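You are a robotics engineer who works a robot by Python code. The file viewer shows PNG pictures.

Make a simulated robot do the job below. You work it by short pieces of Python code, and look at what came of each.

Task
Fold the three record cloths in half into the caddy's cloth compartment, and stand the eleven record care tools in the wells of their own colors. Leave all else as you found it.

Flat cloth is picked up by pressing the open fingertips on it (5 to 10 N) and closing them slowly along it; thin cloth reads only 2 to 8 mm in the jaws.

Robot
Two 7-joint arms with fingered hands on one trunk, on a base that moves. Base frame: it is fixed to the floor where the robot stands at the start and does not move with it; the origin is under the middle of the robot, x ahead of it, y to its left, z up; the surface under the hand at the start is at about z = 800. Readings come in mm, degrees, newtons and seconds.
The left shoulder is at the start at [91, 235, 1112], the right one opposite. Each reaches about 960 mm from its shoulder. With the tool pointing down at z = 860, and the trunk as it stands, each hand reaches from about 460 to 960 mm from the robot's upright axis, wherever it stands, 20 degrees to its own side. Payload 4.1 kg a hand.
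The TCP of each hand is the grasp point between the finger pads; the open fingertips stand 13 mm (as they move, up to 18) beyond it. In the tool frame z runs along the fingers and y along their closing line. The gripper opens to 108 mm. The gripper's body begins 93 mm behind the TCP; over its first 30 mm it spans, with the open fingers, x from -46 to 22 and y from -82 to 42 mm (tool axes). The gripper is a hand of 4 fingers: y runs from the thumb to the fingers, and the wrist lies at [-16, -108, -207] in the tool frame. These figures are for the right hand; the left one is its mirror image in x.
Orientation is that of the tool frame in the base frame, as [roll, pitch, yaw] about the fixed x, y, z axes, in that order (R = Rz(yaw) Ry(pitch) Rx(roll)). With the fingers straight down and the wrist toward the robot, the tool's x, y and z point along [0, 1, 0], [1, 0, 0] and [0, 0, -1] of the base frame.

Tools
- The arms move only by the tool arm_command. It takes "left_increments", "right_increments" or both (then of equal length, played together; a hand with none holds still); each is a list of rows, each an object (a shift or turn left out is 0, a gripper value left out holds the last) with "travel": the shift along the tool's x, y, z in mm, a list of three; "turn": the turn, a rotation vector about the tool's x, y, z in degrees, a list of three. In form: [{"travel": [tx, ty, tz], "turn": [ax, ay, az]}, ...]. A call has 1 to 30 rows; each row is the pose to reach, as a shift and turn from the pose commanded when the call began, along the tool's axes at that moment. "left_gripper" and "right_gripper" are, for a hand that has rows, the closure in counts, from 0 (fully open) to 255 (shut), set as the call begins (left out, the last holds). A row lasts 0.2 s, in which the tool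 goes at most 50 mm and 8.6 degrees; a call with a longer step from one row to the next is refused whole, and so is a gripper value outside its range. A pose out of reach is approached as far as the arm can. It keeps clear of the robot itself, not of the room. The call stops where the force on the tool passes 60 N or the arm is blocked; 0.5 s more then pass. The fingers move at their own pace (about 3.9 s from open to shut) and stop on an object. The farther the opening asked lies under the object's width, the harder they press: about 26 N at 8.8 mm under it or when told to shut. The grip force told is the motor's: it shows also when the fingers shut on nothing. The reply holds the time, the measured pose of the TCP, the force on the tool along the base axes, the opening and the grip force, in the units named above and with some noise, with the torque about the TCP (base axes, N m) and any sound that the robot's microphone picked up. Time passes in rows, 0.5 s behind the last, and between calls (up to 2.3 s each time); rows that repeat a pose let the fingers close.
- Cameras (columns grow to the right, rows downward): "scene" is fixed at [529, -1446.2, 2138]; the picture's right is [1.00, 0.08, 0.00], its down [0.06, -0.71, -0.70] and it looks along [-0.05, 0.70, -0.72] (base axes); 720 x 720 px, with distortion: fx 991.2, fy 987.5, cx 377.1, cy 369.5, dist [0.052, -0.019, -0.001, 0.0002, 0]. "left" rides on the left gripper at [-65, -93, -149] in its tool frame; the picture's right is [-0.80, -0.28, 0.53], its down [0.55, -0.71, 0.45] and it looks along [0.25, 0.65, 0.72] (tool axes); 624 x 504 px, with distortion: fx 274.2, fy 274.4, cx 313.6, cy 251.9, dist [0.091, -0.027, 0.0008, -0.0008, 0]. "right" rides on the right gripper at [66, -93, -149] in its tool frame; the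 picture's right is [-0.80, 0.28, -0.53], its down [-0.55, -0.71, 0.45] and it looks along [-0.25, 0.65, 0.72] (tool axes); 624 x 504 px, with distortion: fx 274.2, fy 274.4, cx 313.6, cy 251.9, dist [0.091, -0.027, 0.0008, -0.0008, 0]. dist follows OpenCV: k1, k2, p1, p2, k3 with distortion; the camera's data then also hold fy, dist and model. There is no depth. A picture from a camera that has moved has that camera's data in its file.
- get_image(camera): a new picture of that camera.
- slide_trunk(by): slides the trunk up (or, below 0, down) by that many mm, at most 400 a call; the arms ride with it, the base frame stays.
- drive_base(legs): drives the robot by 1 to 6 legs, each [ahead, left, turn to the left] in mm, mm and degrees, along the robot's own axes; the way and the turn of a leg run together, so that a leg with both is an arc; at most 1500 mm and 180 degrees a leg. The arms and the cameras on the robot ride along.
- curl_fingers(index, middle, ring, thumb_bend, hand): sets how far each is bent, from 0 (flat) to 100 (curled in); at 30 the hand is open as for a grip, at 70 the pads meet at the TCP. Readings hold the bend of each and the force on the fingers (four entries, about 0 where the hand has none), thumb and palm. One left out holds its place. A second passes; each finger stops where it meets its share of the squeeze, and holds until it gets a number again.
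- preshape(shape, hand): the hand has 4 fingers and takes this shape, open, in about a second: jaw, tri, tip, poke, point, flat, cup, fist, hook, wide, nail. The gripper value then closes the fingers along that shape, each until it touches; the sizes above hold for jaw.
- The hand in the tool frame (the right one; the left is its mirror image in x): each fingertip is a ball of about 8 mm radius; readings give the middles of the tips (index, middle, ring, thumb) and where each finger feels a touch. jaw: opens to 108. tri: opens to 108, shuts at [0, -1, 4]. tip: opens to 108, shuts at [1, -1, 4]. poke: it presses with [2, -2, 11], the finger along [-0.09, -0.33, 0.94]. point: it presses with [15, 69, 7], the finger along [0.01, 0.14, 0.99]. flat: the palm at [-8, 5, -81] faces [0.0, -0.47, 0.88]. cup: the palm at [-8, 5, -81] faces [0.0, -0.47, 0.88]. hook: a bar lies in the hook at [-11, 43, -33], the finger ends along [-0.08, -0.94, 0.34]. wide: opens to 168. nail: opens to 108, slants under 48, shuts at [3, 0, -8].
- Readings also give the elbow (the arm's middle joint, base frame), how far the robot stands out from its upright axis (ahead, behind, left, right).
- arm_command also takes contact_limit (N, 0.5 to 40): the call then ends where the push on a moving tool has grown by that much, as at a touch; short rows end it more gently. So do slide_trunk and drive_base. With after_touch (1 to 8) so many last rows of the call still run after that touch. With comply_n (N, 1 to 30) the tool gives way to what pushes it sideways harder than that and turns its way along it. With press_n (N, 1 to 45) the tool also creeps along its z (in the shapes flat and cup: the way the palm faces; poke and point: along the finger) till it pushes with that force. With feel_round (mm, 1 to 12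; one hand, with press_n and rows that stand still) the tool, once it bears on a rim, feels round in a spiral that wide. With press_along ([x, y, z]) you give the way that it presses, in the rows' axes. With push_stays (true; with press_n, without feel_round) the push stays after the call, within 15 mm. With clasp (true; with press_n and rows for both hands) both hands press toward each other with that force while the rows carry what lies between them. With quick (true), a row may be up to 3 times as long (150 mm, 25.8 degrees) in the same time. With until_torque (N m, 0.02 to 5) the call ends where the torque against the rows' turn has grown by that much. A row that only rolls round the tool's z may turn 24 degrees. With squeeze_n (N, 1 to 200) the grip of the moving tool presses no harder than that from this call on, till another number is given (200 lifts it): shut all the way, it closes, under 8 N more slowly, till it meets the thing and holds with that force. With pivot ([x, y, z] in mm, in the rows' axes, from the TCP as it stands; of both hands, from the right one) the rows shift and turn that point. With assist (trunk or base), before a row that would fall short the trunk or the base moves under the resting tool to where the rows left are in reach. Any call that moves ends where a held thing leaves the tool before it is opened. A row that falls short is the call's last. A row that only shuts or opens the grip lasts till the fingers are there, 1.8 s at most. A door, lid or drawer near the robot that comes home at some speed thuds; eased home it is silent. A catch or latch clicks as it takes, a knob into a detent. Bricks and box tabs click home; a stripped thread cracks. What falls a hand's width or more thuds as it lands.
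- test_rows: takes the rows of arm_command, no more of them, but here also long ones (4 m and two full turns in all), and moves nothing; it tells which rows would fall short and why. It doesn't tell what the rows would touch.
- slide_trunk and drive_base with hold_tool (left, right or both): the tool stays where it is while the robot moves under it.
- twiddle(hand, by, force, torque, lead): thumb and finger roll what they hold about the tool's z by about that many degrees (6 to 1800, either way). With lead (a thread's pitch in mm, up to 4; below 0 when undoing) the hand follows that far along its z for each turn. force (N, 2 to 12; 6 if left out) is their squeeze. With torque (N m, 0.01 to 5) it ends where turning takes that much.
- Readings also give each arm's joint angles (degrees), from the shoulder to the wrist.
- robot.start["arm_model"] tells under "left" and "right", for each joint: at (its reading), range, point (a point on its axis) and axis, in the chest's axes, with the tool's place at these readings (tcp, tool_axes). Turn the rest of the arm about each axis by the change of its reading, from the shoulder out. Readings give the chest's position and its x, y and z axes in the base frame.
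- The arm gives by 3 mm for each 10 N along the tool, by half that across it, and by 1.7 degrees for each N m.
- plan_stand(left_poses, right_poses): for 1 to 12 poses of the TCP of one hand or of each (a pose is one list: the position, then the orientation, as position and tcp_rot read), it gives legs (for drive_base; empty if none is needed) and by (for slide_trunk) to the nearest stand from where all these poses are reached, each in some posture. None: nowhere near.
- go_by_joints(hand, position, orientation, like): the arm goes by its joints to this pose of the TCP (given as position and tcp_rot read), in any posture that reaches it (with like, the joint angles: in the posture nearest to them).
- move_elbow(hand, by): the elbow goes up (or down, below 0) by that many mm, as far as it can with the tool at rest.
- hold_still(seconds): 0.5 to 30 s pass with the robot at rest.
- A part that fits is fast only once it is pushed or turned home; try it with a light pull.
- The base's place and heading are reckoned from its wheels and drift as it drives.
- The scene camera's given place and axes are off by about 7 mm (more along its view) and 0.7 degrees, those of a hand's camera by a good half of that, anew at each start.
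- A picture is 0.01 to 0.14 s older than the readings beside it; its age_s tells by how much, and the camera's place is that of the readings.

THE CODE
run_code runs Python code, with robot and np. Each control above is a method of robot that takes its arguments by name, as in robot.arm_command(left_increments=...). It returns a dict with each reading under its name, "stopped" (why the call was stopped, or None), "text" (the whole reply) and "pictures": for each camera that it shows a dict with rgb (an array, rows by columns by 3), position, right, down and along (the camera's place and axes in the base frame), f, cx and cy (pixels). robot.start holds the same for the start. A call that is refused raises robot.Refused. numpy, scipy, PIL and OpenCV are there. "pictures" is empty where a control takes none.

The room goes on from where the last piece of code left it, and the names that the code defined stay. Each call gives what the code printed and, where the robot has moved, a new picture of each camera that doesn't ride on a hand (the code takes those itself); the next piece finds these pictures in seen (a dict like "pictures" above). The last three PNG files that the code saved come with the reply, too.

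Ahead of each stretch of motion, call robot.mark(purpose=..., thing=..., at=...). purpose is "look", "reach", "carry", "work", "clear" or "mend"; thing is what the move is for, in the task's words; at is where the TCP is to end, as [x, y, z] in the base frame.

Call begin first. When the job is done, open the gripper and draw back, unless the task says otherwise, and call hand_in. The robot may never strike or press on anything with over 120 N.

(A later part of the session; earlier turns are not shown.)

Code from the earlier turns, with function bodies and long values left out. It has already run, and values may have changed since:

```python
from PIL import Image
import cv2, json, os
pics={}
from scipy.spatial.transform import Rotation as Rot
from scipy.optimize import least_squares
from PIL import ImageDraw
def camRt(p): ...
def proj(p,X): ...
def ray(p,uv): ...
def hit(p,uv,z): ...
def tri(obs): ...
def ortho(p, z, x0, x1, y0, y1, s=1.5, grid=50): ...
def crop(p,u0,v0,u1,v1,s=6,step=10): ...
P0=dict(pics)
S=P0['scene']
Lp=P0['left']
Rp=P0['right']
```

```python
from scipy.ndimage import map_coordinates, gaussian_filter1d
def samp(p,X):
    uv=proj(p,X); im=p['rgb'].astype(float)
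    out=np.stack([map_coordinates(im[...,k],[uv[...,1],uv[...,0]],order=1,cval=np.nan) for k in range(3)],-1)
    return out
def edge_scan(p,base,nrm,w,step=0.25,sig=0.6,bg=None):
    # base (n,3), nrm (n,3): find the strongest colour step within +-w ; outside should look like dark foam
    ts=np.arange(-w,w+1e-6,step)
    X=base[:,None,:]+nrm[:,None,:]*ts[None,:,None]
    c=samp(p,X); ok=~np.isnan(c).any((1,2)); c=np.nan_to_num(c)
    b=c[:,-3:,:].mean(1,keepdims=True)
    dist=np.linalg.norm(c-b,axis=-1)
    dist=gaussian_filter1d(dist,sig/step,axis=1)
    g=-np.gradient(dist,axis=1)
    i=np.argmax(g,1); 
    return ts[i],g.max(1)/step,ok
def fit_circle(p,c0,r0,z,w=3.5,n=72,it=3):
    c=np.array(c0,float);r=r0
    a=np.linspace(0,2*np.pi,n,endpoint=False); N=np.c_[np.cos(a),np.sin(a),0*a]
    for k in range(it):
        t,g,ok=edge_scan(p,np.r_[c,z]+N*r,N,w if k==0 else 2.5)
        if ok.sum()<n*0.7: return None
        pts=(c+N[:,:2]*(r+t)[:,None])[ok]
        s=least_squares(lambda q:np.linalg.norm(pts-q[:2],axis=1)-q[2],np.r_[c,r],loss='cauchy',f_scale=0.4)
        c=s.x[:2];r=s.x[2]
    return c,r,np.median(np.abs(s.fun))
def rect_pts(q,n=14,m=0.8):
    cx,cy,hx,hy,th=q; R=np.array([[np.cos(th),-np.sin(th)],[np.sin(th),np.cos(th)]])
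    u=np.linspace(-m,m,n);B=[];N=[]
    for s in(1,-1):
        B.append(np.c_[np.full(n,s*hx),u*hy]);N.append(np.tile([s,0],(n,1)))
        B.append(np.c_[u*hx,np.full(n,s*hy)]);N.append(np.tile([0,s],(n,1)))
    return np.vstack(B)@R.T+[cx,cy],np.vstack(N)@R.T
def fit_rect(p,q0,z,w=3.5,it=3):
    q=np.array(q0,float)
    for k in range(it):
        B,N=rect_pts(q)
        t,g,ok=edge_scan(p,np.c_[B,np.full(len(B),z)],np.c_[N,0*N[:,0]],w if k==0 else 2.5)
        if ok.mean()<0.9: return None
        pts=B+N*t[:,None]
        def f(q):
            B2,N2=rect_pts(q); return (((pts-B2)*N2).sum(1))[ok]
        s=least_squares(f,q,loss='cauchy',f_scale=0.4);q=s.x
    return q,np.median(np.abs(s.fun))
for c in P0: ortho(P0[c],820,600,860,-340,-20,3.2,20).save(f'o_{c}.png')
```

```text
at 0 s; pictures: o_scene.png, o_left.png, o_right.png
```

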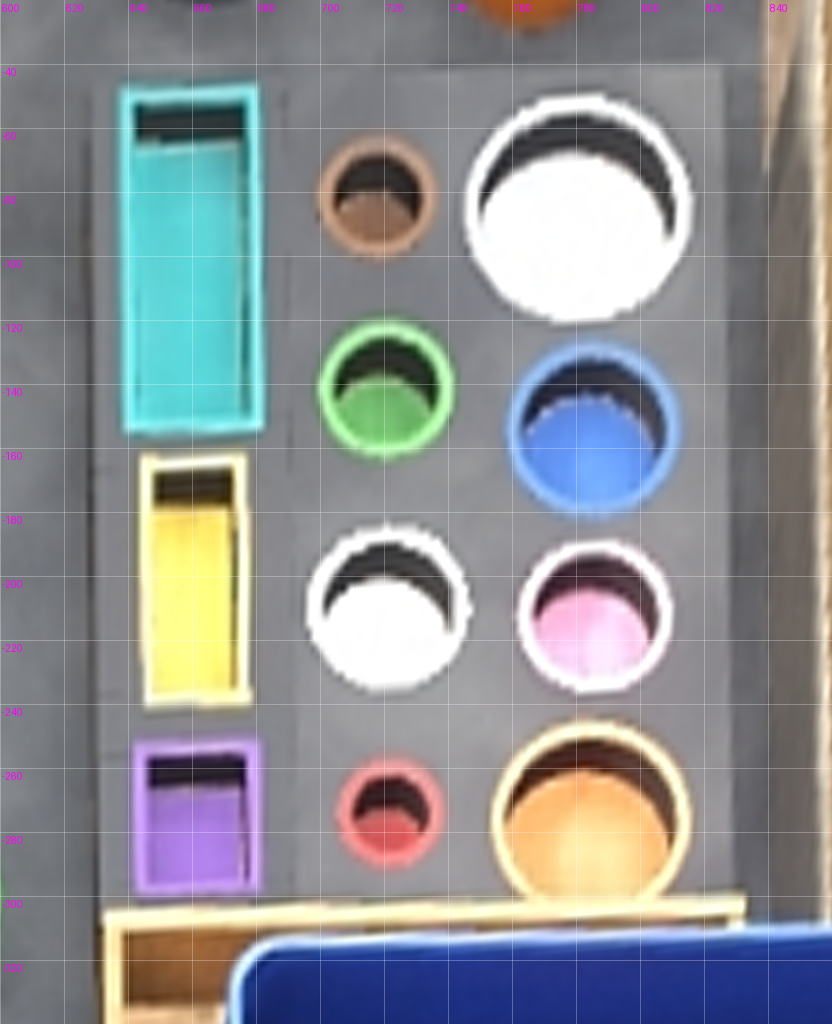

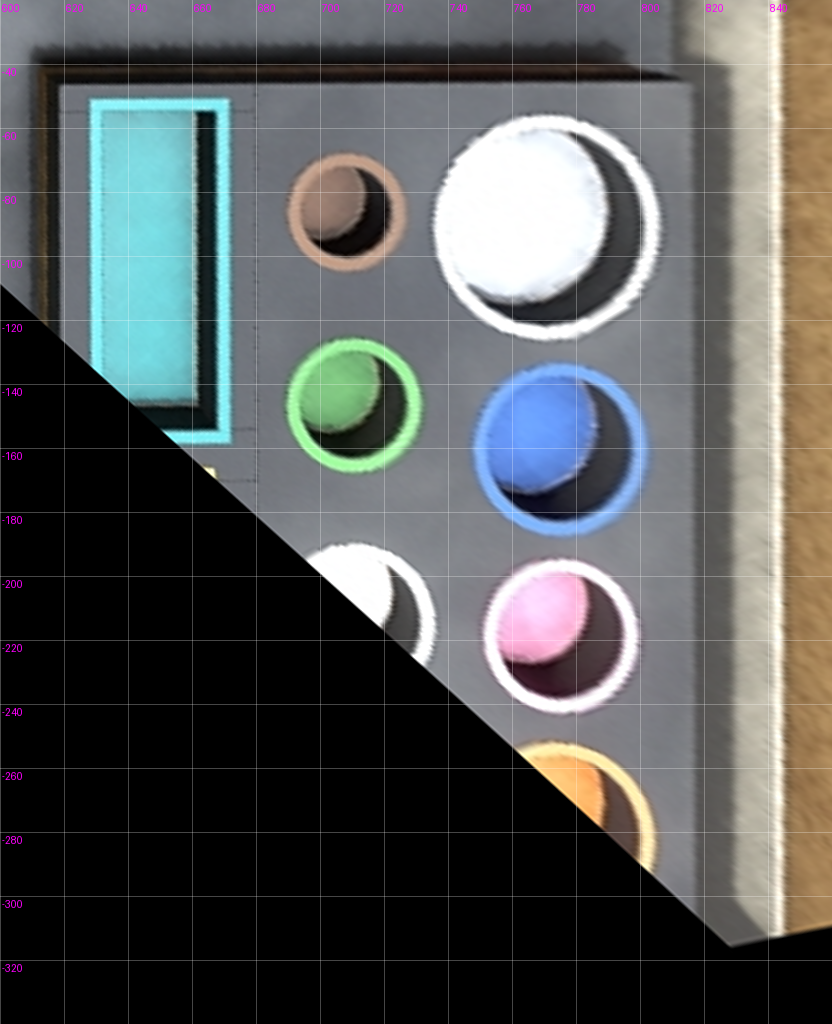

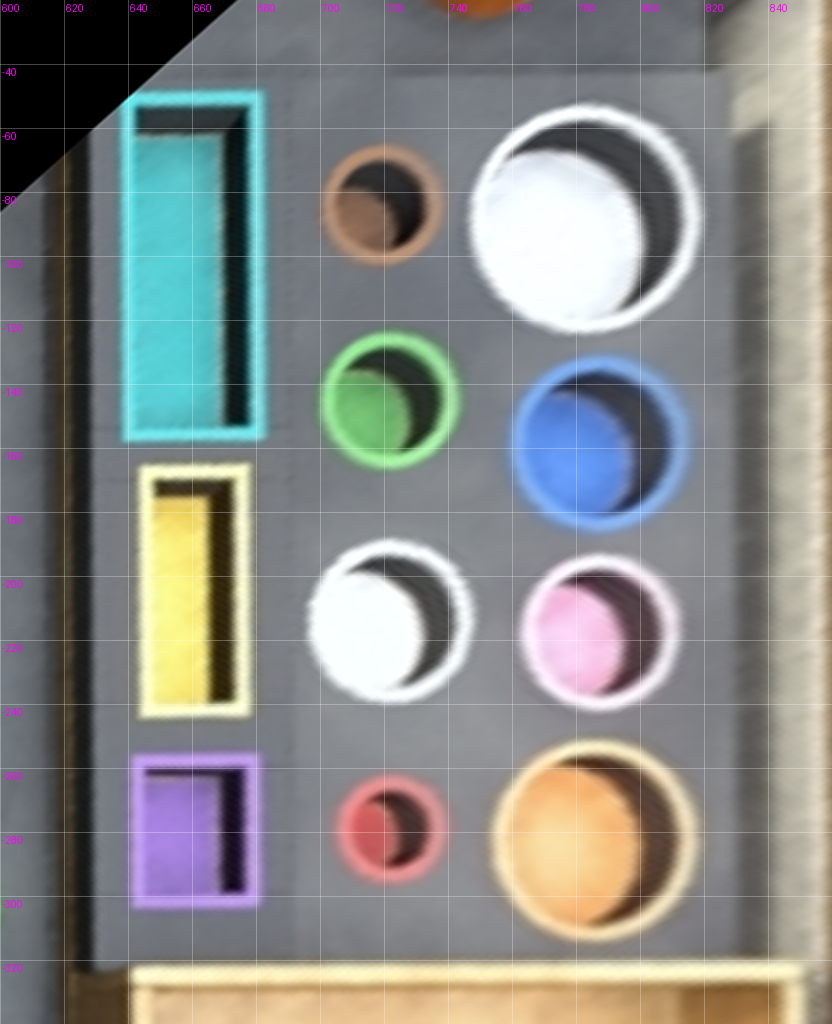

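```python
WC={'brown':(719,-84,18.5),'green':(722,-145,21.5),'white':(722,-214,25.5),'red':(722,-279,17),'silver':(783,-88,35.5),'blue':(787,-158,27.5),'pink':(787,-217,24.5),'orange':(786,-282,31.5)}
WR={'teal':(660.5,-103,22,54.5,0),'yellow':(661,-204.5,17.5,39.5,0),'purple':(661.5,-279.5,20,24,0)}
def well_obs(p,off,z=820,names=None,verbose=True,raw=None):
    o={}
    for k,(x,y,r) in WC.items():
        if names and k not in names: continue
        f=fit_circle(p,(x+off[0],y+off[1]),r,z)
        if f is None: continue
        if verbose: print(k,np.round(f[0],1),round(f[1],1),round(f[2],2))
        if f[2]<0.45 and abs(f[1]-r)<1.3: o['w_'+k]=proj(p,np.r_[f[0],z][None])[0]
    for k,q in WR.items():
        if names and k not in names: continue
        q=np.array(q,float);q0=q.copy();q[:2]+=off
        f=fit_rect(p,q,z)
        if f is None: continue
        if verbose: print(k,np.round(f[0][:4],1),round(np.degrees(f[0][4]),2),round(f[1],2))
        if f[1]<0.45 and np.abs(f[0][2:4]-q0[2:4]).max()<1.3: o['w_'+k]=proj(p,np.r_[f[0][:2],z][None])[0]
    return o
oS=well_obs(S,(-1.2,3.5));print()
oL=well_obs(Lp,(-11.5,-1.5));print()
oR=well_obs(Rp,(0,0))
for xs in (442,):
  print(robot.plan_stand(left_poses=[[xs,180,812,180,0,90],[xs,180,1000,180,0,90]],right_poses=[[xs,-10,812,180,0,90],[xs,-10,1000,180,0,90]])['text'])
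print(robot.plan_stand(left_poses=[[442,-105,812,180,0,90],[442,-392,812,180,0,90],[790,-375,825,180,0,90],[650,-375,980,180,0,90]],right_poses=[[442,-295,812,180,0,90],[442,-582,812,180,0,90],[790,-565,825,180,0,90],[650,-565,980,180,0,90]])['text'])
```

```text
brown [717.9 -81.3] 18.3 0.27
green [ 720.6 -141.5] 20.9 0.25
white [ 721.2 -209.8] 25.5 0.33
red [ 721.9 -274. ] 16.6 0.24
silver [780.5 -85.1] 35.3 0.26
blue [ 785.3 -154.1] 26.9 0.24
pink [ 785.9 -212.3] 24.1 0.25
orange [ 784.6 -276.6] 31.1 0.27
teal [ 659.8 -101.1   21.8   53.5] 0.44 0.26
yellow [ 660.7 -201.5   17.1   38.8] -0.31 0.25
purple [ 661.6 -277.5   20.    26. ] -0.19 0.13

brown [708.3 -86.3] 18.2 0.03
green [ 710.5 -146.6] 20.7 0.03
silver [770.7 -91. ] 35.1 0.19
blue [ 775.1 -160.4] 26.9 0.02
pink [ 775.2 -218.7] 24.0 0.22

brown [719.5 -84. ] 18.6 0.24
green [ 721.7 -144.9] 21.2 0.21
white [ 722.  -214.1] 25.6 0.25
red [ 722.3 -279. ] 16.8 0.24
silver [782.7 -88.4] 35.7 0.26
blue [ 787.4 -158.3] 27.6 0.3
pink [ 787.4 -217.5] 24.5 0.25
orange [ 785.9 -282.6] 31.6 0.29
teal [ 660.3 -103.    22.1   54.5] 0.31 0.02
yellow [ 660.7 -204.5   17.3   39.3] 0.44 0.02
purple [ 661.2 -279.5   20.2   24. ] 0.39 0.02
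legs: []
by: 100.0
legs: [[225.0, -225.0, 0.0]]
by: 200.0
at 0 s; pictures: scene
```

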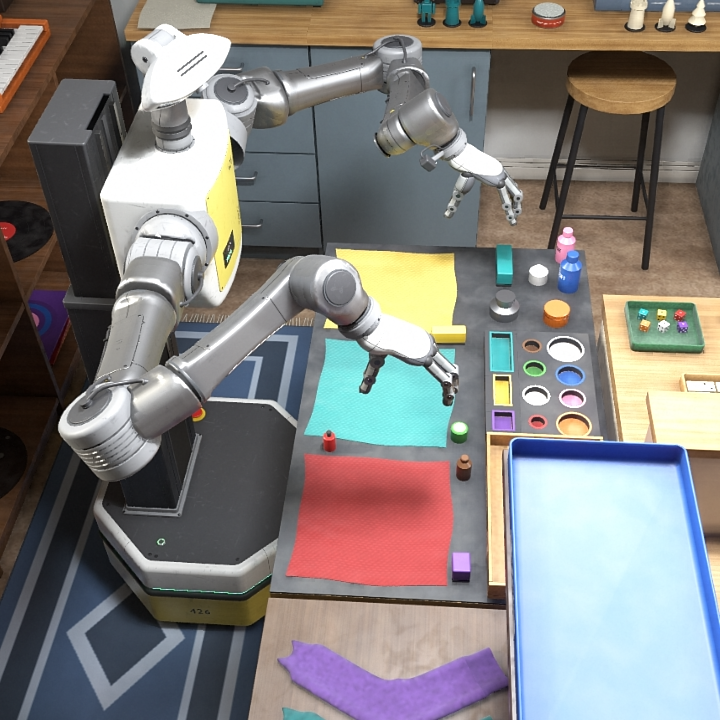

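```python
AM=robot.start['arm_model']
def fk(h,q):
    m=AM[h]; R=np.eye(3); t=np.zeros(3); pts=[]; axs=[]
    for i in range(7):
        a=np.array(m['axis'][i]);a=a/np.linalg.norm(a);p=np.array(m['point'][i])
        pts.append(R@p+t); axs.append(R@a)
        Ri=Rot.from_rotvec(a*np.radians(q[i]-m['at'][i])).as_matrix()
        t=R@(p-Ri@p)+t; R=R@Ri
    return R@np.array(m['tcp'])+t, R@np.array(m['tool_axes']).T, np.array(pts), np.array(axs)
CH_R=np.array(robot.start['chest axes']).T; CH_P=np.array(robot.start['chest position'])+[8.6,0,0]
def ik(h,pos,R,base=(0,0),dz=0,q0=None,iters=120):
    m=AM[h]; lo,hi=np.array(m['range']).T; q=np.array(m['at'] if q0 is None else q0,float)
    pt=CH_R.T@(np.array(pos,float)-CH_P-[base[0],base[1],dz]); Rt=CH_R.T@R
    for k in range(iters):
        p,Rc,pts,axs=fk(h,q)
        e=np.r_[pt-p,300*Rot.from_matrix(Rt@Rc.T).as_rotvec()]
        J=np.vstack([np.cross(axs,p-pts).T,300*axs.T])
        Ji=J.T@np.linalg.inv(J@J.T+100*np.eye(6))
        n=np.linalg.norm(e); e2=e*min(1,60/max(n,1e-9))
        u=(q-(lo+hi)/2)/((hi-lo)/2); g=-0.15*u**7
        dq=Ji@e2+(np.eye(7)-Ji@J)@g
        q=np.clip(q+np.degrees(dq),lo,hi)
    p,Rc,pts,axs=fk(h,q)
    return q,np.linalg.norm(pt-p),np.minimum(q-lo,hi-q).min(),(CH_R@pts.T).T+CH_P+[base[0],base[1],dz]
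def Rdown(yaw=0,pitch=0):
    # yaw: turn about +z from the start attitude; pitch>0: fingers lean forward (away from the wrist side)
    R0=np.array([[0,1,0],[1,0,0],[0,0,-1]],float).T
    return Rot.from_euler('z',yaw,degrees=True).as_matrix()@Rot.from_euler('y',-pitch,degrees=True).as_matrix()@R0
for dz in (0,100,200):
  print('dz',dz)
  for nm,b,h,pos in [('Y',(0,0),'left',(442,180,812)),('Y',(0,0),'right',(442,-10,812)),('Yup',(0,0),'left',(442,180,990)),('Yup',(0,0),'right',(442,-10,990)),
      ('T',(0,-330),'left',(442,-105,812)),('T',(0,-330),'right',(442,-295,812)),('Tup',(0,-330),'left',(442,-105,990)),('Tup',(0,-330),'right',(442,-295,990)),
      ('R',(0,-330),'left',(442,-392,812)),('R',(0,-330),'right',(442,-582,812)),('C',(0,-330),'left',(790,-375,820)),('C',(0,-330),'right',(790,-565,820)),('pink',(0,-330),'left',(790,205,860)),('redb',(0,-330),'right',(355,-340,830)),('redb',(0,-330),'left',(355,-340,830))]:
    q,e,mg,pts=ik(h,pos,Rdown(),b,dz)
    print(nm,h,np.round(q),round(e,1),round(mg),'elbow',np.round(pts[3]))
```

```text
dz 0
Y left [ 49.  65. -79. 144.  20. -95.  99.] 82.1 0 elbow [ 310.  542. 1011.]
Y right [-66. 147.  46. 144.  31. -74. 157.] 258.8 0 elbow [ 307. -477. 1276.]
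Yup left [ 84.  82. -68. 144.  66. -87. 102.] 128.0 0 elbow [ 288.  556. 1209.]
Yup right [-47. 147.  72. 144.  73. -66. 128.] 124.7 0 elbow [ 266. -448. 1353.]
T left [ 38.  73. -68. 144.  20. -88.  91.] 87.3 0 elbow [ 249.  248. 1014.]
T right [-65. 147.  49. 144.  35. -77. 161.] 304.4 0 elbow [ 307. -805. 1280.]
Tup left [ 63.  88. -46. 144.  68. -87.  92.] 122.0 0 elbow [ 238.  259. 1168.]
Tup right [-46. 147.  74. 144.  74. -66. 132.] 158.6 0 elbow [ 263. -777. 1356.]
R left [  92.   23. -102.  136.   45.  -95.  138.] 0.0 8 elbow [ 485.  -88. 1127.]
R right [ 21.  70. -48. 144.  22. -89.  80.] 78.9 0 elbow [ 198. -913.  969.]
C left [ 78.  20. -78.  73.  45. -70.  77.] 0.0 43 elbow [ 477.  -85. 1042.]
C right [-66. 147.  35.  90.  46. -16. 112.] 234.6 0 elbow [ 306. -811. 1271.]
pink left [ 60.  67. -58.  69.  76. -51.  17.] 0.0 64 elbow [ 339.  204. 1077.]
redb right [-63. 147.  47. 144.  34. -89. 158.] 355.5 0 elbow [ 303. -803. 1288.]
redb left [  95.   23. -106.  144.   46. -104.  153.] 70.3 0 elbow [ 484.  -94. 1147.]
dz 100
Y left [ 33.  57. -78. 142.   4. -88.  92.] 0.0 2 elbow [ 266.  528. 1019.]
Y right [-66. 147.  41. 144.  15. -85. 165.] 353.3 0 elbow [ 307. -479. 1373.]
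Yup left [ 68.  75. -80. 144.  38. -90. 105.] 136.6 0 elbow [ 312.  554. 1224.]
Yup right [-57. 147.  58. 144.  48. -68. 143.] 200.5 0 elbow [ 292. -462. 1414.]
T left [ 30.  66. -76. 143.   4. -80.  91.] 0.0 1 elbow [ 234.  233. 1053.]
T right [-66. 147.  44. 144.  20. -90. 169.] 407.3 0 elbow [ 308. -808. 1374.]
Tup left [ 48.  82. -60. 144.  39. -88.  94.] 136.8 0 elbow [ 246.  260. 1194.]
Tup right [-56. 147.  61. 144.  52. -69. 148.] 235.8 0 elbow [ 290. -790. 1418.]
R left [  72.   20. -104.  126.   27.  -99.  129.] 0.0 16 elbow [ 462.  -68. 1087.]
R right [ 12.  61. -54. 142.   6. -80.  75.] 0.0 2 elbow [ 161. -889. 1000.]
C left [ 69.  14. -77.  63.  36. -63.  76.] 0.0 37 elbow [ 458. -105. 1073.]
C right [-66. 147.  38.  87.  19. -17. 134.] 324.3 0 elbow [ 307. -810. 1372.]
pink left [ 55.  62. -62.  63.  75. -41.  17.] 0.0 61 elbow [ 346.  190. 1132.]
redb right [ -66.  147.   38.  144.   19. -115.  169.] 489.3 0 elbow [ 307. -810. 1372.]
redb left [  74.   20. -113.  143.   26. -110.  143.] 0.1 1 elbow [ 465.  -69. 1095.]
dz 200
Y left [ 22.  51. -77. 127.  -6. -77.  89.] 0.0 17 elbow [ 219.  511. 1061.]
Y right [ 20.  21. -72. 115. -12. -93.  78.] 0.0 22 elbow [ 224. -338.  954.]
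Yup left [ 42.  62. -76. 144.  16. -95.  95.] 61.4 0 elbow [ 297.  537. 1174.]
Yup right [-66. 147.  44. 144.  27. -76. 159.] 275.4 0 elbow [ 308. -478. 1474.]
T left [ 20.  58. -75. 128.  -6. -71.  90.] 0.0 16 elbow [ 199.  212. 1091.]
T right [ -66.  147.   41.  144.   13. -115.  172.] 573.7 0 elbow [ 307. -809. 1473.]
Tup left [ 35.  70. -69. 144.  16. -87.  90.] 67.5 0 elbow [ 245.  243. 1193.]
Tup right [-66. 147.  47. 144.  31. -79. 163.] 323.8 0 elbow [ 308. -806. 1476.]
R left [ 40.  17. -90. 110.   2. -97. 102.] 0.0 18 elbow [ 340.  -38. 1013.]
R right [  3.  52. -53. 127.  -4. -69.  70.] 0.0 17 elbow [ 116. -855. 1043.]
C left [ 63.   6. -80.  45.  32. -51.  74.] 0.0 29 elbow [ 430. -149. 1123.]
C right [ 45.  32. -54.  68.  28. -51.  50.] 0.0 55 elbow [ 372. -712. 1081.]
pink left [ 53.  53. -67.  49.  80. -32.   9.] 0.0 47 elbow [ 366.  152. 1184.]
redb right [ -9.   6. -61. 121. -35. -89.  51.] 0.0 23 elbow [  32. -582.  916.]
redb left [  7.  14. -74. 121. -26. -99.  71.] 0.0 16 elbow [136. -29. 922.]
at 0 s; pictures: none, as the robot has not moved
```

```python
def ik(h,pos,R,base=(0,0),dz=0,q0=None):
    m=AM[h]; lo,hi=np.array(m['range']).T
    q0=np.array([40,45,-70,110,15,-75,80.] if q0 is None else q0,float)
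    pt=CH_R.T@(np.array(pos,float)-CH_P-[base[0],base[1],dz]); Rt=CH_R.T@R
    def f(q):
        p,Rc,pts,axs=fk(h,q)
        u=(q-(lo+hi)/2)/((hi-lo)/2)
        return np.r_[pt-p,300*Rot.from_matrix(Rt@Rc.T).as_rotvec(),0.01*(q-q0),2*u**8]
    s=least_squares(f,np.clip(q0,lo+1,hi-1),bounds=(lo,hi),max_nfev=60);q=s.x
    p,Rc,pts,axs=fk(h,q)
    return q,np.linalg.norm(s.fun[:6]),np.minimum(q-lo,hi-q).min(),(CH_R@pts.T).T+CH_P+[base[0],base[1],dz]
def tasks(bx,by):
    b0=(bx,0);b=(bx,by)
    return [('Y',b0,'left',(442,180,812),0),('Yup',b0,'left',(445,180,945),-10),('Yup2',b0,'left',(530,180,990),-10),('Yup',b0,'right',(445,-10,945),-10),
      ('T',b,'left',(442,-105,812),0),('T',b,'right',(442,-295,812),0),('Tup',b,'left',(445,-105,945),-10),('Tup',b,'right',(445,-295,945),-10),
      ('Rup',b,'left',(445,-392,945),-10),('Rup',b,'right',(445,-582,945),-10),('C',b,'left',(790,-375,822),0),('C',b,'right',(790,-565,822),0),('pink',b,'left',(790,205,860),0),('redb',b,'right',(355,-340,830),0),('redb',b,'right',(355,-340,890),0)]
for bx,by,dz in [(0,-380,200),(0,-400,240),(-40,-420,200)]:
    print(bx,by,dz)
    for nm,b,h,pos,pt in tasks(bx,by):
        q,e,mg,pts=ik(h,pos,Rdown(0,pt),b,dz)
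        print('  ',nm,h,np.round(q).astype(int),round(e,1),round(mg),'elbow',np.round(pts[3]))
```

```text
0 -380 200
   Y left [ 21  51 -75 127  -6 -77  88] 0.0 17 elbow [ 212.  509. 1056.]
   Yup left [  22   45  -49  143   22 -104   71] 0.1 1 elbow [ 238.  481. 1042.]
   Yup2 left [ 48  58 -63 135  41 -89  83] 0.0 9 elbow [ 334.  513. 1184.]
   Yup right [ 69  35 -94 135  37 -95 118] 0.0 9 elbow [ 447. -358. 1203.]
   T left [ 16  65 -71 127  -5 -63  89] 0.0 17 elbow [ 172.  189. 1121.]
   T right [ 35  12 -85 106  -3 -97  94] 0.0 18 elbow [ 309. -646.  986.]
   Tup left [  7  47 -27 143  26 -98  53] 0.1 1 elbow [ 149.  126. 1030.]
   Tup right [ 76  21 -95 125  44 -93 124] 0.0 19 elbow [ 473. -634. 1223.]
   Rup left [ 71  31 -95 133  38 -94 120] 0.0 11 elbow [ 457.  -47. 1211.]
   Rup right [  17   44  -43  143   22 -103   65] 0.1 1 elbow [ 212. -863. 1030.]
   C left [ 59  12 -73  54  27 -54  71] 0.0 35 elbow [ 426. -148. 1108.]
   C right [ 52  33 -69  68  30 -49  64] 0.0 56 elbow [ 399. -753. 1112.]
   pink left [ 57  43 -50  21  89 -39 -23] 1.4 19 elbow [ 404.   49. 1180.]
   redb right [  5   8 -73 117 -29 -99  68] 0.0 16 elbow [ 126. -644.  917.]
   redb right [ -7  -5 -63 121 -40 -98  45] 0.0 17 elbow [  49. -558.  919.]
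0 -400 240
   Y left [ 19  49 -77 121  -9 -72  90] 0.0 23 elbow [ 206.  501. 1085.]
   Yup left [ 21  47 -55 139  18 -96  73] 0.0 5 elbow [ 228.  492. 1086.]
   Yup2 left [ 36  50 -55 131  33 -92  75] 0.0 13 elbow [ 305.  494. 1149.]
   Yup right [ 62  33 -94 131  30 -94 115] 0.0 13 elbow [ 430. -361. 1200.]
   T left [ 13  64 -70 120  -9 -56  90] 0.0 24 elbow [ 157.  166. 1150.]
   T right [ 31   8 -84  97  -7 -92  93] 0.0 23 elbow [ 284. -644. 1008.]
   Tup left [ 13  67 -47 139  25 -76  70] 0.0 5 elbow [ 164.  179. 1178.]
   Tup right [ 71  16 -96 118  39 -93 121] 0.0 22 elbow [ 459. -639. 1217.]
   Rup left [ 62  33 -95 131  30 -94 115] 0.0 13 elbow [ 431.  -41. 1201.]
   Rup right [ 21  47 -55 139  18 -96  73] 0.0 5 elbow [ 225. -892. 1085.]
   C left [ 57  11 -75  48  27 -48  71] 0.0 34 elbow [ 417. -172. 1134.]
   C right [ 51  27 -72  60  28 -45  65] 0.0 50 elbow [ 400. -741. 1134.]
   pink left [ 54  43 -50  21  91 -34 -25] 22.3 19 elbow [ 395.   31. 1202.]
   redb right [  9   9 -78 110 -26 -95  77] 0.0 20 elbow [ 150. -668.  961.]
   redb right [  0   1 -69 115 -34 -98  59] 0.1 17 elbow [  91. -615.  954.]
-40 -420 200
   Y left [ 25  50 -74 123  -1 -75  87] 0.0 21 elbow [ 198.  502. 1063.]
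   Yup left [ 35  53 -60 138  29 -93  80] 0.0 6 elbow [ 250.  509. 1115.]
   Yup2 left [ 53  57 -65 128  43 -84  81] 0.0 16 elbow [ 311.  504. 1201.]
   Yup right [ 67  36 -89 130  38 -92 111] 0.0 14 elbow [ 402. -366. 1196.]
   T left [ 18  68 -68 121   0 -55  86] 0.0 23 elbow [ 138.  158. 1142.]
   T right [ 49   9 -92  99  11 -92 105] 0.0 23 elbow [ 339. -649. 1045.]
   Tup left [ 24  75 -51 137  36 -72  71] 0.0 7 elbow [ 158.  173. 1201.]
   Tup right [ 75  16 -90 114  45 -92 116] 0.0 23 elbow [ 429. -647. 1208.]
   Rup left [ 65  38 -88 131  36 -92 109] 0.0 13 elbow [ 392.  -35. 1191.]
   Rup right [ 37  51 -62 138  29 -95  82] 0.0 6 elbow [ 264. -916. 1111.]
   C left [ 62  11 -74  42  35 -46  63] 0.0 34 elbow [ 394. -201. 1123.]
   C right [ 57  23 -71  53  35 -45  59] 0.0 46 elbow [ 385. -725. 1119.]
   pink left [ 57  44 -53  21  91 -35 -23] 46.3 19 elbow [ 364.   12. 1184.]
   redb right [  22    8  -80  111  -15 -103   83] 0.0 12 elbow [ 194. -675.  944.]
   redb right [  75   13 -111  127   29 -100  139] 0.0 15 elbow [ 424. -632. 1192.]
at 0 s; pictures: none, as the robot has not moved
```

```python
ST={'r':robot.start}; CMD={}; VIEWS=[]; STAND=[0]
def meas(h):
    r=ST['r']; return np.array(r[h+'_position'],float),Rot.from_euler('xyz',r[h+'_tcp_rot'],degrees=True).as_matrix()
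def sync(hs=('left','right')):
    for h in hs: CMD[h]=meas(h)
sync()
def show(r=None,hs=('left','right'),full=False):
    r=r or ST['r']; print('t',r['time'],'stopped:',r['stopped'])
    for h in hs:
        print(' ',h,r[h+'_position'],r[h+'_tcp_rot'],'F',r[h+'_ft_force'],'w',r[h+'_grip_width'],'gf',r[h+'_grip_force'],'ff',r[h+'_finger forces'],'q',np.round(r[h+'_joint angles']).astype(int).tolist())
        if full: print('    tips',r[h+'_fingertips'],'M',r[h+'_moment'])
    known=('time','left_','right_','trunk travel','robot x','stands out','chest ')
    for l in r['text'].split('\n'):
        if not l.startswith(known) or ('touch' in l.split(':')[0]) or ('mean' in l.split(':')[0]): print('   >',l)
def snap(cams=('left','right'),tag=''):
    out={}
    for c in cams:
        p=robot.get_image(camera=c)['pictures'][c]; p=dict(p); p['cam']=c; p['stand']=STAND[0]; p['tag']=tag; p['obs']={}; p['state']=ST['r']; p['i']=len(VIEWS)
        VIEWS.append(p); out[c]=p
    return out
for c,o in (('scene',oS),('left',oL),('right',oR)):
    p=P0[c]; p.update(cam=c,stand=0,tag='start',obs=dict(o),state=robot.start,i=len(VIEWS)); VIEWS.append(p)
def big(p,name,s=2): Image.fromarray(p['rgb']).resize((p['rgb'].shape[1]*s,p['rgb'].shape[0]*s),Image.LANCZOS).save(name)
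robot.mark(purpose='reach',thing='yellow record cloth',at=[442,180,812])
r=robot.slide_trunk(by=230); ST['r']=r; print(r['text']); sync()
v=snap(tag='up')
ortho(v['left'],800,300,900,-650,300,1.2).save('a.png'); ortho(v['right'],800,300,900,-650,300,1.2).save('b.png')
```

```text
time: 3.5
left_position: [598.3, 108.3, 1204.3]
left_tcp_rot: [-179.9, 0.0, 90.0]
left_ft_force: [0.7, -0.9, -0.5]
left_moment: [-0.15, 0.13, 0.09]
left_grip_width: 107.7
left_grip_force: 0.0
left_shape: jaw
left_bend: [30.0, 30.0, 30.0, 30.0]
left_finger forces: [0.0, 0.1, 0.1, 0.0, 0.0, 0.0]
left_fingertips: [[-8.6, 61.0, 4.3], [10.5, 62.5, 3.5], [27.8, 61.0, -0.4], [7.1, -61.4, 1.9]]
left_joint angles: [74.1, 53.4, -59.5, 131.5, 55.6, -96.9, 87.8]
left_elbow: [409.0, 451.0, 1330.0]
right_position: [484.3, -428.3, 1286.3]
right_tcp_rot: [180.0, 0.0, 89.7]
right_ft_force: [0.1, -1.0, 1.2]
right_moment: [0.05, 0.12, 0.08]
right_grip_width: 108.0
right_grip_force: 0.0
right_shape: jaw
right_bend: [30.0, 30.0, 30.0, 30.0]
right_finger forces: [0.0, 0.0, 0.1, 0.0, 0.0, 0.0]
right_fingertips: [[9.3, 60.5, 3.9], [-9.9, 61.6, 4.6], [-28.3, 61.8, 0.5], [-7.6, -60.9, 1.4]]
right_joint angles: [-3.2, 94.7, 28.9, 135.8, 84.2, -78.9, 48.5]
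right_elbow: [93.0, -620.0, 1370.0]
trunk travel left (down, up): [-834.0, 106.0]
robot x, y, heading: [2.7, -3.1, -0.0]
stands out: [680.0, 290.0, 520.0, 700.0]
chest position: [12.9, -0.6, 1329.8]
chest axes: [[1.0, 0.0001, -0.0093], [-0.0001, 1.0, 0.0005], [0.0093, -0.0005, 1.0]]
at 4 s; pictures: scene, a.png, b.png
```

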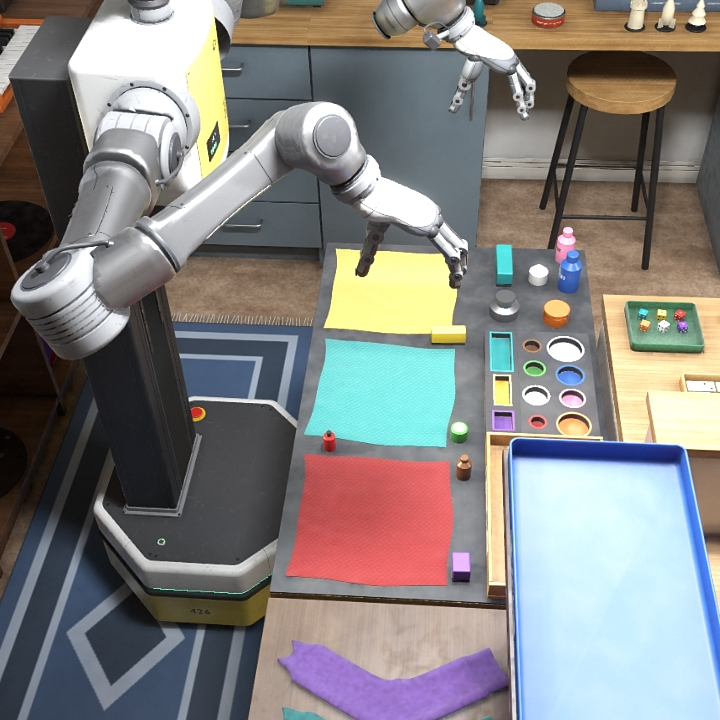

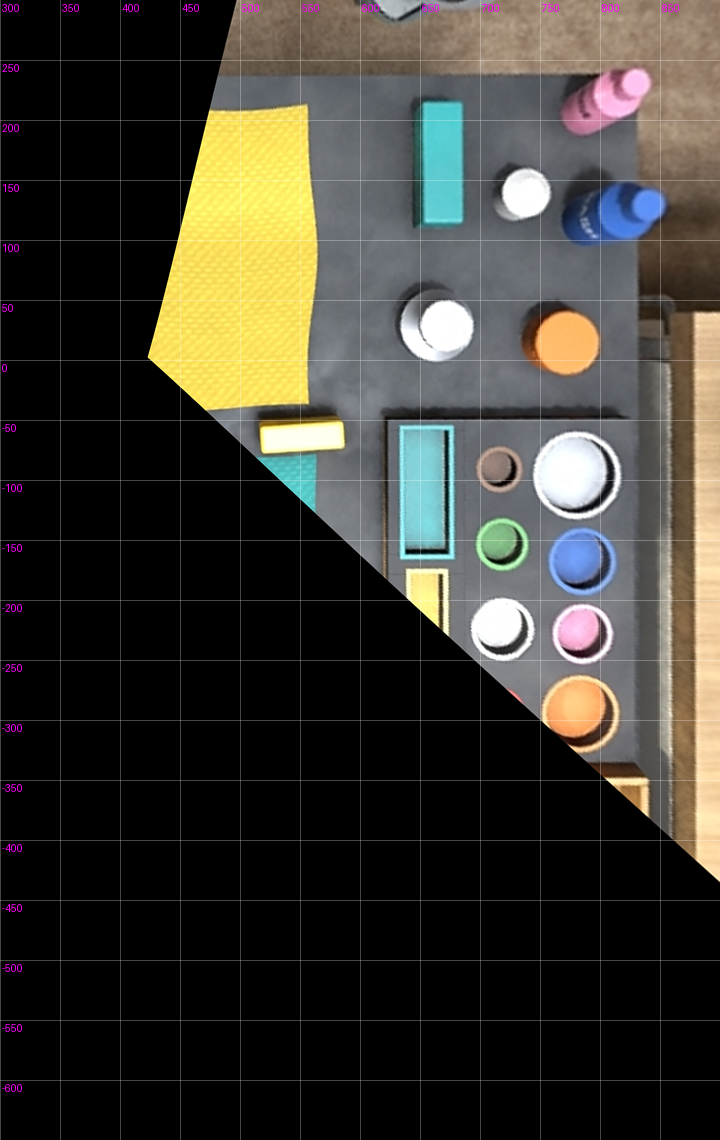

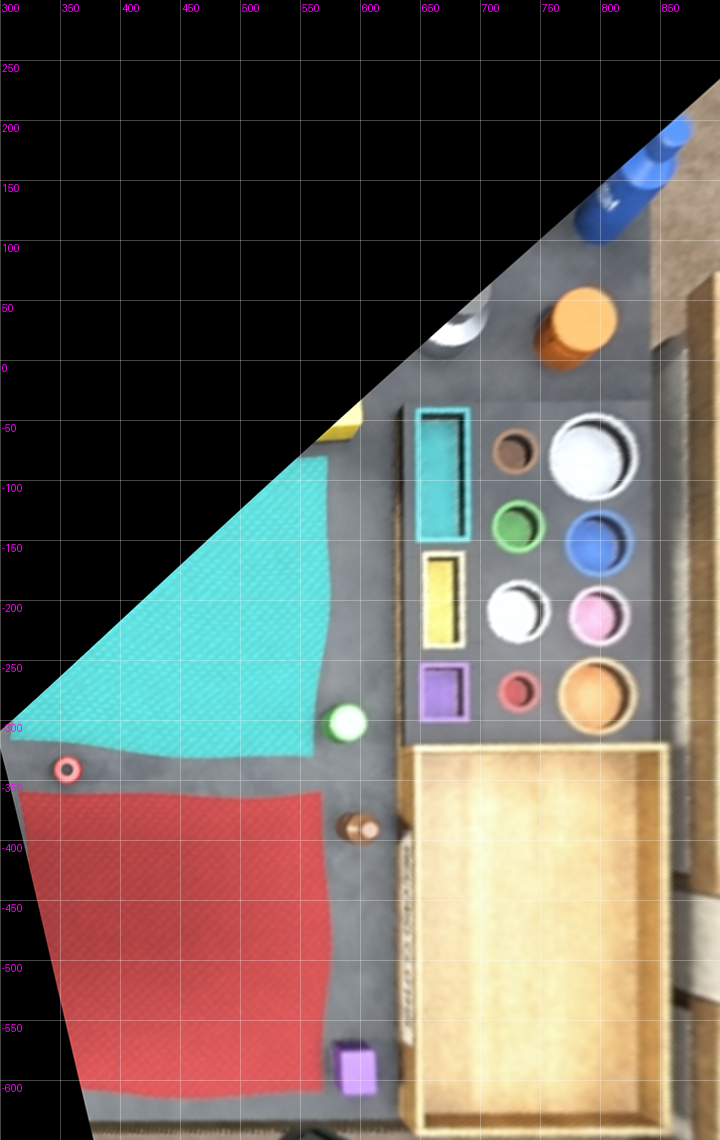

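```python
def corner(p,c0,sx,sy,z=801,w=5):
    # corner of a bright region that extends from c0 along (-sx,-sy); sx,sy = outward directions
    c=np.array(c0,float)
    for k in range(3):
        u=np.linspace(5,28,16)
        B=np.c_[np.full(16,c[0]),c[1]-sy*u,np.full(16,z)];t,g,ok=edge_scan(p,B,np.tile([sx,0,0.],(16,1)),w if k==0 else 3.5)
        if ok.sum()<12: return None
        a=np.polyfit(B[ok,1]-c[1],c[0]+sx*t[ok],1)
        B=np.c_[c[0]-sx*u,np.full(16,c[1]),np.full(16,z)];t,g,ok=edge_scan(p,B,np.tile([0,sy,0.],(16,1)),w if k==0 else 3.5)
        if ok.sum()<12: return None
        b=np.polyfit(B[ok,0]-c[0],c[1]+sy*t[ok],1)
        c2=np.array([a[1],b[1]])
        c=np.array([np.polyval(a,c2[1]-c[1]),np.polyval(b,c2[0]-c[0])])
    return c
S1=snap(('scene',),'up')['scene']; L1=v['left'];R1=v['right']
L1['obs'].update(well_obs(L1,(-11.5,-1.5),verbose=False));R1['obs'].update(well_obs(R1,(1,0),verbose=False));S1['obs'].update(well_obs(S1,(-1.2,3.5),verbose=False))
CC={'Y_fl':(565,211,1,1),'Y_fr':(566,-36,1,-1),'Y_nl':(313,207,-1,1),'Y_nr':(315,-41,-1,-1),'T_fl':(573,-81,1,1),'T_fr':(562,-329,1,-1),'T_nl':(321,-71,-1,1),'T_nr':(311,-318,-1,-1),'R_fl':(569,-360,1,1),'R_fr':(571,-608,1,-1),'R_nl':(319,-361,-1,1),'R_nr':(321,-608,-1,-1)}
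for p,off,names in [(S1,(0,0),list(CC)),(Lp,(-9,1),['Y_fl','Y_fr']),(L1,(-9,1),['Y_fl','Y_fr']),(Rp,(-2,-1),['T_fr','R_fl']),(R1,(-2,-1),['T_fl','T_fr','R_fl','R_fr'])]:
    for k in names:
        x,y,sx,sy=CC[k]; c=corner(p,(x+off[0],y+off[1]),sx,sy)
        print(p['cam'],p['tag'],k,None if c is None else np.round(c,1))
        if c is not None and not(p is S1 and k=='Y_fr'): p['obs']['c_'+k]=proj(p,np.r_[c,801][None])[0]
for p in VIEWS: print(p['cam'],p['tag'],list(p['obs']))
CAL={c:np.zeros(6) for c in ('scene','left','right')}; STD={0:np.zeros(3)}; PT={}; ZZ={'w':820.,'c':801.}
def corr(p,cal=None,std=None,dv=None):
    # corrected camera, in the world frame (= base frame at the first stand)
    cal=CAL[p['cam']] if cal is None else cal
    R,t=camRt(p); t=t+R.T@cal[3:]; R=Rot.from_rotvec(np.radians(cal[:3])).as_matrix()@R
    if p['cam']!='scene':
        s=STD[p['stand']] if std is None else std
        Rz=Rot.from_euler('z',s[2],degrees=True).as_matrix(); c=np.array([700,-200,0.])
        t=Rz@(t-c)+c+[s[0],s[1],0]; R=R@Rz.T
    if dv is not None:
        t=t+dv[3:]; R=Rot.from_rotvec(np.radians(dv[:3])).as_matrix()@R
    q=dict(p); q.update(position=t,right=R[0],down=R[1],along=R[2]); return q
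def bundle(verbose=True,zprior=None):
    V=[p for p in VIEWS if p['obs']]
    names=sorted({k for p in V for k in p['obs']})
    for k in names:
        if k not in PT:
            p=[p for p in V if k in p['obs']][0]; PT[k]=hit(corr(p),p['obs'][k],ZZ.get(k[0],800))
    stands=sorted({p['stand'] for p in V}-{0})
    for s in stands: STD.setdefault(s,np.zeros(3))
    H=[p for p in V if p['cam']!='scene']
    x0=np.r_[np.concatenate([CAL[c] for c in ('scene','left','right')]),ZZ['w'],ZZ['c'],np.concatenate([PT[k] for k in names]),np.concatenate([STD[s] for s in stands]) if stands else [],np.concatenate([p.get('dv',np.zeros(6)) for p in H])]
    def unpack(x):
        cal={c:x[6*i:6*i+6] for i,c in enumerate(('scene','left','right'))}; zz={'w':x[18],'c':x[19]}
        pt={k:x[20+3*i:23+3*i] for i,k in enumerate(names)}; o=20+3*len(names)
        sd={s:x[o+3*i:o+3*i+3] for i,s in enumerate(stands)}; sd[0]=np.zeros(3); o+=3*len(stands)
        dv={p['i']:x[o+6*i:o+6*i+6] for i,p in enumerate(H)}
        return cal,zz,pt,sd,dv
    def f(x,rep=False):
        cal,zz,pt,sd,dv=unpack(x); res=[]
        for p in V:
            q=corr(p,cal[p['cam']],sd[p['stand']],dv.get(p['i'])); ks=list(p['obs'])
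            e=proj(q,np.array([pt[k] for k in ks]))-np.array([p['obs'][k] for k in ks])
            if rep: print(p['i'],p['cam'],p['tag'],len(ks),'rms px %.2f'%np.sqrt((e**2).mean()),'worst',ks[int(np.argmax(np.abs(e).max(1)))],'%.2f'%np.abs(e).max(),np.round(dv.get(p['i'],[]),2))
            sg=np.array([0.25 if k[0]=='w' else 0.5 for k in ks])[:,None]; e=(e/sg).ravel()
            res.append(np.sign(e)*np.sqrt(8*np.log1p(e*e/8)))
        res+= [cal['scene'][:3]/0.45,cal['scene'][3:]/6]
        for c in('left','right'): res+=[cal[c][:3]/0.28,cal[c][3:]/2.7]
        res.append(np.array([(pt[k][2]-zz[k[0]])/0.05 for k in names if k[0] in zz]))
        res.append([(zz['c']-(zprior or (801,8))[0])/(zprior or (801,8))[1]])
        for s in stands: res.append(sd[s]/[15,15,1.5])
        for p in H: res+=[dv[p['i']][:3]/0.08,dv[p['i']][3:]/0.5]
        return np.concatenate(res)
    s=least_squares(f,x0,method='trf',x_scale=1.0,max_nfev=15)
    cal,zz,pt,sd,dv=unpack(s.x); CAL.update(cal);ZZ.update(zz);PT.update(pt);STD.update(sd)
    for p in H: p['dv']=dv[p['i']]
    C=np.linalg.pinv(s.jac.T@s.jac); sg=np.sqrt(np.diag(C))
    if verbose:
        f(s.x,True)
        for i,c in enumerate(CAL): print(c,np.round(CAL[c],2),'+-',np.round(sg[6*i:6*i+6],2))
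        print(ZZ,np.round(sg[18:20],2),STD)
        for i,k in enumerate(names): print(k,np.round(PT[k],1),np.round(sg[20+3*i:23+3*i],1))
bundle()
```

```text
scene up Y_fl [560.4 211.6]
scene up Y_fr [568.2 -40.4]
scene up Y_nl [312.7 203.9]
scene up Y_nr [314.4 -42.3]
scene up T_fl [573.3 -82. ]
scene up T_fr [ 562.1 -328.8]
scene up T_nl [321.5 -72.2]
scene up T_nr [ 311.4 -319.4]
scene up R_fl [ 570.3 -359.5]
scene up R_fr [ 572.5 -608.6]
scene up R_nl [ 317.9 -362.6]
scene up R_nr [ 320.2 -609.2]
left start Y_fl [555. 212.]
left start Y_fr [556.2 -35.6]
left up Y_fl [556.  212.6]
left up Y_fr [556.6 -36.1]
right start T_fr [ 559.2 -330.5]
right start R_fl [ 566.1 -360. ]
right up T_fl None
right up T_fr [ 560.2 -329.9]
right up R_fl [ 567.3 -359.4]
right up R_fr [ 568.9 -608.9]
scene start ['w_brown', 'w_green', 'w_white', 'w_red', 'w_silver', 'w_blue', 'w_pink', 'w_orange', 'w_teal', 'w_yellow']
left start ['w_brown', 'w_green', 'w_silver', 'w_blue', 'w_pink', 'c_Y_fl', 'c_Y_fr']
right start ['w_brown', 'w_green', 'w_white', 'w_red', 'w_silver', 'w_blue', 'w_pink', 'w_orange', 'w_teal', 'w_yellow', 'w_purple', 'c_T_fr', 'c_R_fl']
left up ['w_brown', 'w_green', 'w_white', 'w_silver', 'w_blue', 'w_pink', 'w_orange', 'w_teal', 'c_Y_fl', 'c_Y_fr']
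right up ['w_brown', 'w_green', 'w_white', 'w_red', 'w_silver', 'w_blue', 'w_pink', 'w_orange', 'w_teal', 'w_yellow', 'w_purple', 'c_T_fr', 'c_R_fl', 'c_R_fr']
scene up ['w_brown', 'w_green', 'w_white', 'w_red', 'w_silver', 'w_blue', 'w_pink', 'w_orange', 'w_teal', 'w_yellow', 'c_Y_fl', 'c_Y_nl', 'c_Y_nr', 'c_T_fl', 'c_T_fr', 'c_T_nl', 'c_T_nr', 'c_R_fl', 'c_R_fr', 'c_R_nl', 'c_R_nr']
0 scene start 10 rms px 0.05 worst w_teal 0.11 []
1 left start 7 rms px 0.05 worst c_Y_fr 0.12 [ 0.01  0.02  0.    0.11 -0.01 -0.02]
2 right start 13 rms px 0.06 worst c_T_fr 0.19 [-0.01  0.02  0.01  0.01  0.11 -0.09]
3 left up 10 rms px 0.12 worst c_Y_fl 0.43 [ 0.   -0.01  0.01 -0.03 -0.04  0.07]
4 right up 14 rms px 0.06 worst c_R_fr 0.22 [ 0.02 -0.    0.   -0.08 -0.06  0.04]
5 scene up 21 rms px 0.16 worst c_Y_fl 0.81 []
scene [-0.08  0.2  -0.58 -0.49  0.84  1.15] +- [0.12 0.14 0.18 4.54 4.27 4.67]
left [ 0.16  0.13  0.16 -0.27 -3.01 -0.18] +- [0.16 0.17 0.15 2.16 2.17 2.06]
right [ 0.2   0.15  0.14 -2.38  1.18 -0.75] +- [0.16 0.16 0.14 2.09 2.06 1.97]
{'w': np.float64(822.3953973215309), 'c': np.float64(800.3568459491753)} [2.33 2.48] {0: array([0., 0., 0.])}
c_R_fl [ 561.7 -358.5  800.4] [2.2 2.1 2.5]
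c_R_fr [ 563.2 -607.8  800.4] [2.4 2.4 2.5]
c_R_nl [ 309.4 -358.9  800.4] [2.4 2.5 2.5]
c_R_nr [ 310.5 -605.9  800.4] [2.6 2.5 2.5]
c_T_fl [566.4 -81.4 800.4] [2.4 2.7 2.5]
c_T_fr [ 554.4 -328.9  800.4] [2.2 2.1 2.5]
c_T_nl [314.4 -67.9 800.4] [2.4 2.8 2.5]
c_T_nr [ 303.1 -315.5  800.4] [2.4 2.6 2.5]
c_Y_fl [556.7 212.3 800.4] [2.4 2.7 2.5]
c_Y_fr [559.1 -37.2 800.4] [2.2 2.2 2.5]
c_Y_nl [306.8 209.  800.4] [2.8 3.4 2.5]
c_Y_nr [307.4 -37.8 800.4] [2.5 2.9 2.5]
w_blue [ 777.3 -159.6  822.4] [2.3 2.2 2.3]
w_brown [710.5 -86.1 822.4] [2.2 2.2 2.3]
w_green [ 712.9 -146.2  822.4] [2.2 2.1 2.3]
w_orange [ 776.  -281.7  822.4] [2.3 2.2 2.3]
w_pink [ 777.5 -217.7  822.4] [2.3 2.2 2.3]
w_purple [ 653.7 -278.8  822.4] [2.2 2.1 2.3]
w_red [ 713.7 -278.3  822.4] [2.2 2.1 2.3]
w_silver [772.7 -90.6 822.4] [2.3 2.2 2.3]
w_teal [ 652.4 -104.8  822.4] [2.2 2.1 2.3]
w_white [ 713.3 -214.2  822.4] [2.2 2.1 2.3]
w_yellow [ 653.  -204.9  822.4] [2.2 2.1 2.3]
at 4 s; pictures: none, as the robot has not moved
```

```python
from scipy.interpolate import CubicSpline, PchipInterpolator
from scipy.spatial.transform import Slerp
Sc=corr(S1)
for nm in 'YTR':
    fl,fr,nl,nr=[PT['c_%s_%s'%(nm,k)] for k in('fl','fr','nl','nr')]
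    for u in (0.12,0.3,0.5,0.7,0.88):
        f=fl+(fr-fl)*u;n=nl+(nr-nl)*u
        tf,_,_=edge_scan(Sc,f[None]+[[0,d,0] for d in(-3,0,3)],np.tile([1.,0,0],(3,1)),11); tn,_,_=edge_scan(Sc,n[None]+[[0,d,0] for d in(-3,0,3)],np.tile([-1.,0,0],(3,1)),11)
        xf=f[0]+np.median(tf);xn=n[0]-np.median(tn)
        print(nm,u,'y',round((f[1]+n[1])/2,1),'near',round(xn,1),'far',round(xf,1),'mid',round((xn+xf)/2,1))
    a=(fl+nl)/2;b=(fr+nr)/2
    ta,_,_=edge_scan(Sc,a[None],np.array([[0,1.,0]]),11);tb,_,_=edge_scan(Sc,b[None],np.array([[0,-1.,0]]),11)
    print('  side edges',np.round(a[1]+ta,1),np.round(b[1]-tb,1))
def curve(h,wps,start=None):
    p0,R0=start or CMD[h]
    P=[p0]+[np.array(w[0],float) for w in wps]; Rs=[R0]+[w[1] for w in wps]
    d=[max(np.linalg.norm(P[i+1]-P[i]),6*np.degrees(Rot.from_matrix(Rs[i+1]@Rs[i].T).magnitude()),1e-3) for i in range(len(wps))]
    return P,Rs,np.array(d)
def plan(paths,vmax=42,n=None,ease=(True,True),tail=0,start=None):
    # paths: {hand:[(pos,R),...]} with equally many waypoints; returns rows and poses
    cs={h:curve(h,w,None if start is None else start[h]) for h,w in paths.items()}
    d=np.max([c[2] for c in cs.values()],0); s=np.r_[0,np.cumsum(d)]; L=s[-1]
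    N=n or max(2,int(np.ceil(L/vmax+0.9*ease[0]+1.3*ease[1])))
    while True:
        w=np.ones(N)
        k=np.arange(N)
        if ease[0]: w=np.minimum(w,(k+1)/2.4)
        if ease[1]: w=np.minimum(w,(N-k)/3.2)
        u=np.cumsum(w)/w.sum()*L; u[-1]=L; u=np.minimum(u,L)
        rows={};poses={};okk=True
        for h,(P,Rs,_) in cs.items():
            pos=PchipInterpolator(s,np.array(P))(u)
            rv=np.array([Rot.from_matrix(R@Rs[0].T).as_rotvec() for R in Rs])
            RR=Rot.from_rotvec(PchipInterpolator(s,rv)(u)).as_matrix()@Rs[0]
            st=np.linalg.norm(np.diff(np.vstack([P[0],pos]),axis=0),axis=1).max()
            RA=np.concatenate([Rs[0][None],RR]); an=np.degrees(Rot.from_matrix(RA[1:]@RA[:-1].transpose(0,2,1)).magnitude()).max()
            if st>49 or an>8.3: okk=False
            poses[h]=list(zip(pos,RR))+[(pos[-1],RR[-1])]*tail
        if okk: break
        N+=1
    return poses
def torows(h,poses,start=None):
    p0,R0=start or CMD[h]
    return [{'travel':np.round(R0.T@(p-p0),2).tolist(),'turn':np.round(np.degrees(Rot.from_matrix(R0.T@R).as_rotvec()),3).tolist()} for p,R in poses]
def test(paths,**k):
    poses=plan(paths,**k)
    r=robot.test_rows(**{h+'_increments':torows(h,p) for h,p in poses.items()})
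    print(len(list(poses.values())[0]),'rows:',r['text']); return r
def run(poses,grip=None,quiet=False,**kw):
    a={h+'_increments':torows(h,p) for h,p in poses.items()}
    for h,g in (grip or {}).items(): a[h+'_gripper']=int(round(g))
    r=robot.arm_command(**a,**kw); ST['r']=r
    for h,p in poses.items():
        m=meas(h); err=m[0]-p[-1][0]
        if r['stopped'] or 'press_n' in kw or np.linalg.norm(err)>4: CMD[h]=m
        else: CMD[h]=p[-1]
        if not quiet: print('  err',h,np.round(err,1),np.round(np.degrees(Rot.from_matrix(m[1]@p[-1][1].T).as_rotvec()),1))
    if not quiet: show(r,tuple(poses))
    return r
def go(paths,grip=None,vmax=42,n=None,ease=(True,True),tail=0,**kw):
    return run(plan(paths,vmax,n,ease,tail),grip,**kw)
pa={'left':[((560,150,1050),Rdown(-2)),((445,180,885),Rdown(-5))],'right':[((520,-200,1080),Rdown(2)),((445,-8,885),Rdown(5))]}
test(pa)
```

```text
Y 0.12 y 180.9 near 312.1 far 563.0 mid 437.6
Y 0.3 y 136.2 near 314.7 far 549.7 mid 432.2
Y 0.5 y 86.6 near 313.3 far 566.9 mid 440.1
Y 0.7 y 36.9 near 314.5 far 561.9 mid 438.2
Y 0.88 y -7.7 near 311.3 far 558.8 mid 435.1
  side edges [206.2] [-44.8]
T 0.12 y -104.4 near 318.8 far 565.0 mid 441.9
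T 0.3 y -148.9 near 319.5 far 566.8 mid 443.1
T 0.5 y -198.4 near 315.2 far 568.1 mid 441.7
T 0.7 y -247.9 near 313.2 far 561.5 mid 437.4
T 0.88 y -292.5 near 308.2 far 555.6 mid 431.9
  side edges [-75.9] [-328.9]
R 0.12 y -388.5 near 314.0 far 562.6 mid 438.3
R 0.3 y -433.2 near 317.5 far 565.6 mid 441.6
R 0.5 y -482.8 near 315.9 far 570.0 mid 442.9
R 0.7 y -532.4 near 317.4 far 565.0 mid 441.2
R 0.88 y -577.1 near 314.1 far 571.5 mid 442.8
  side edges [-360.4] [-614.9]
17 rows: every row is in reach
left fingertips at the last pose, as now bent (base frame): [[504.0, 166.0, 881.0], [506.0, 185.0, 881.0], [508.0, 203.0, 885.0], [384.0, 193.0, 882.0]]
right fingertips at the last pose, as now bent (base frame): [[502.0, 7.0, 881.0], [505.0, -12.0, 881.0], [507.0, -30.0, 885.0], [382.0, -20.0, 883.0]]
at 4 s; pictures: scene
```

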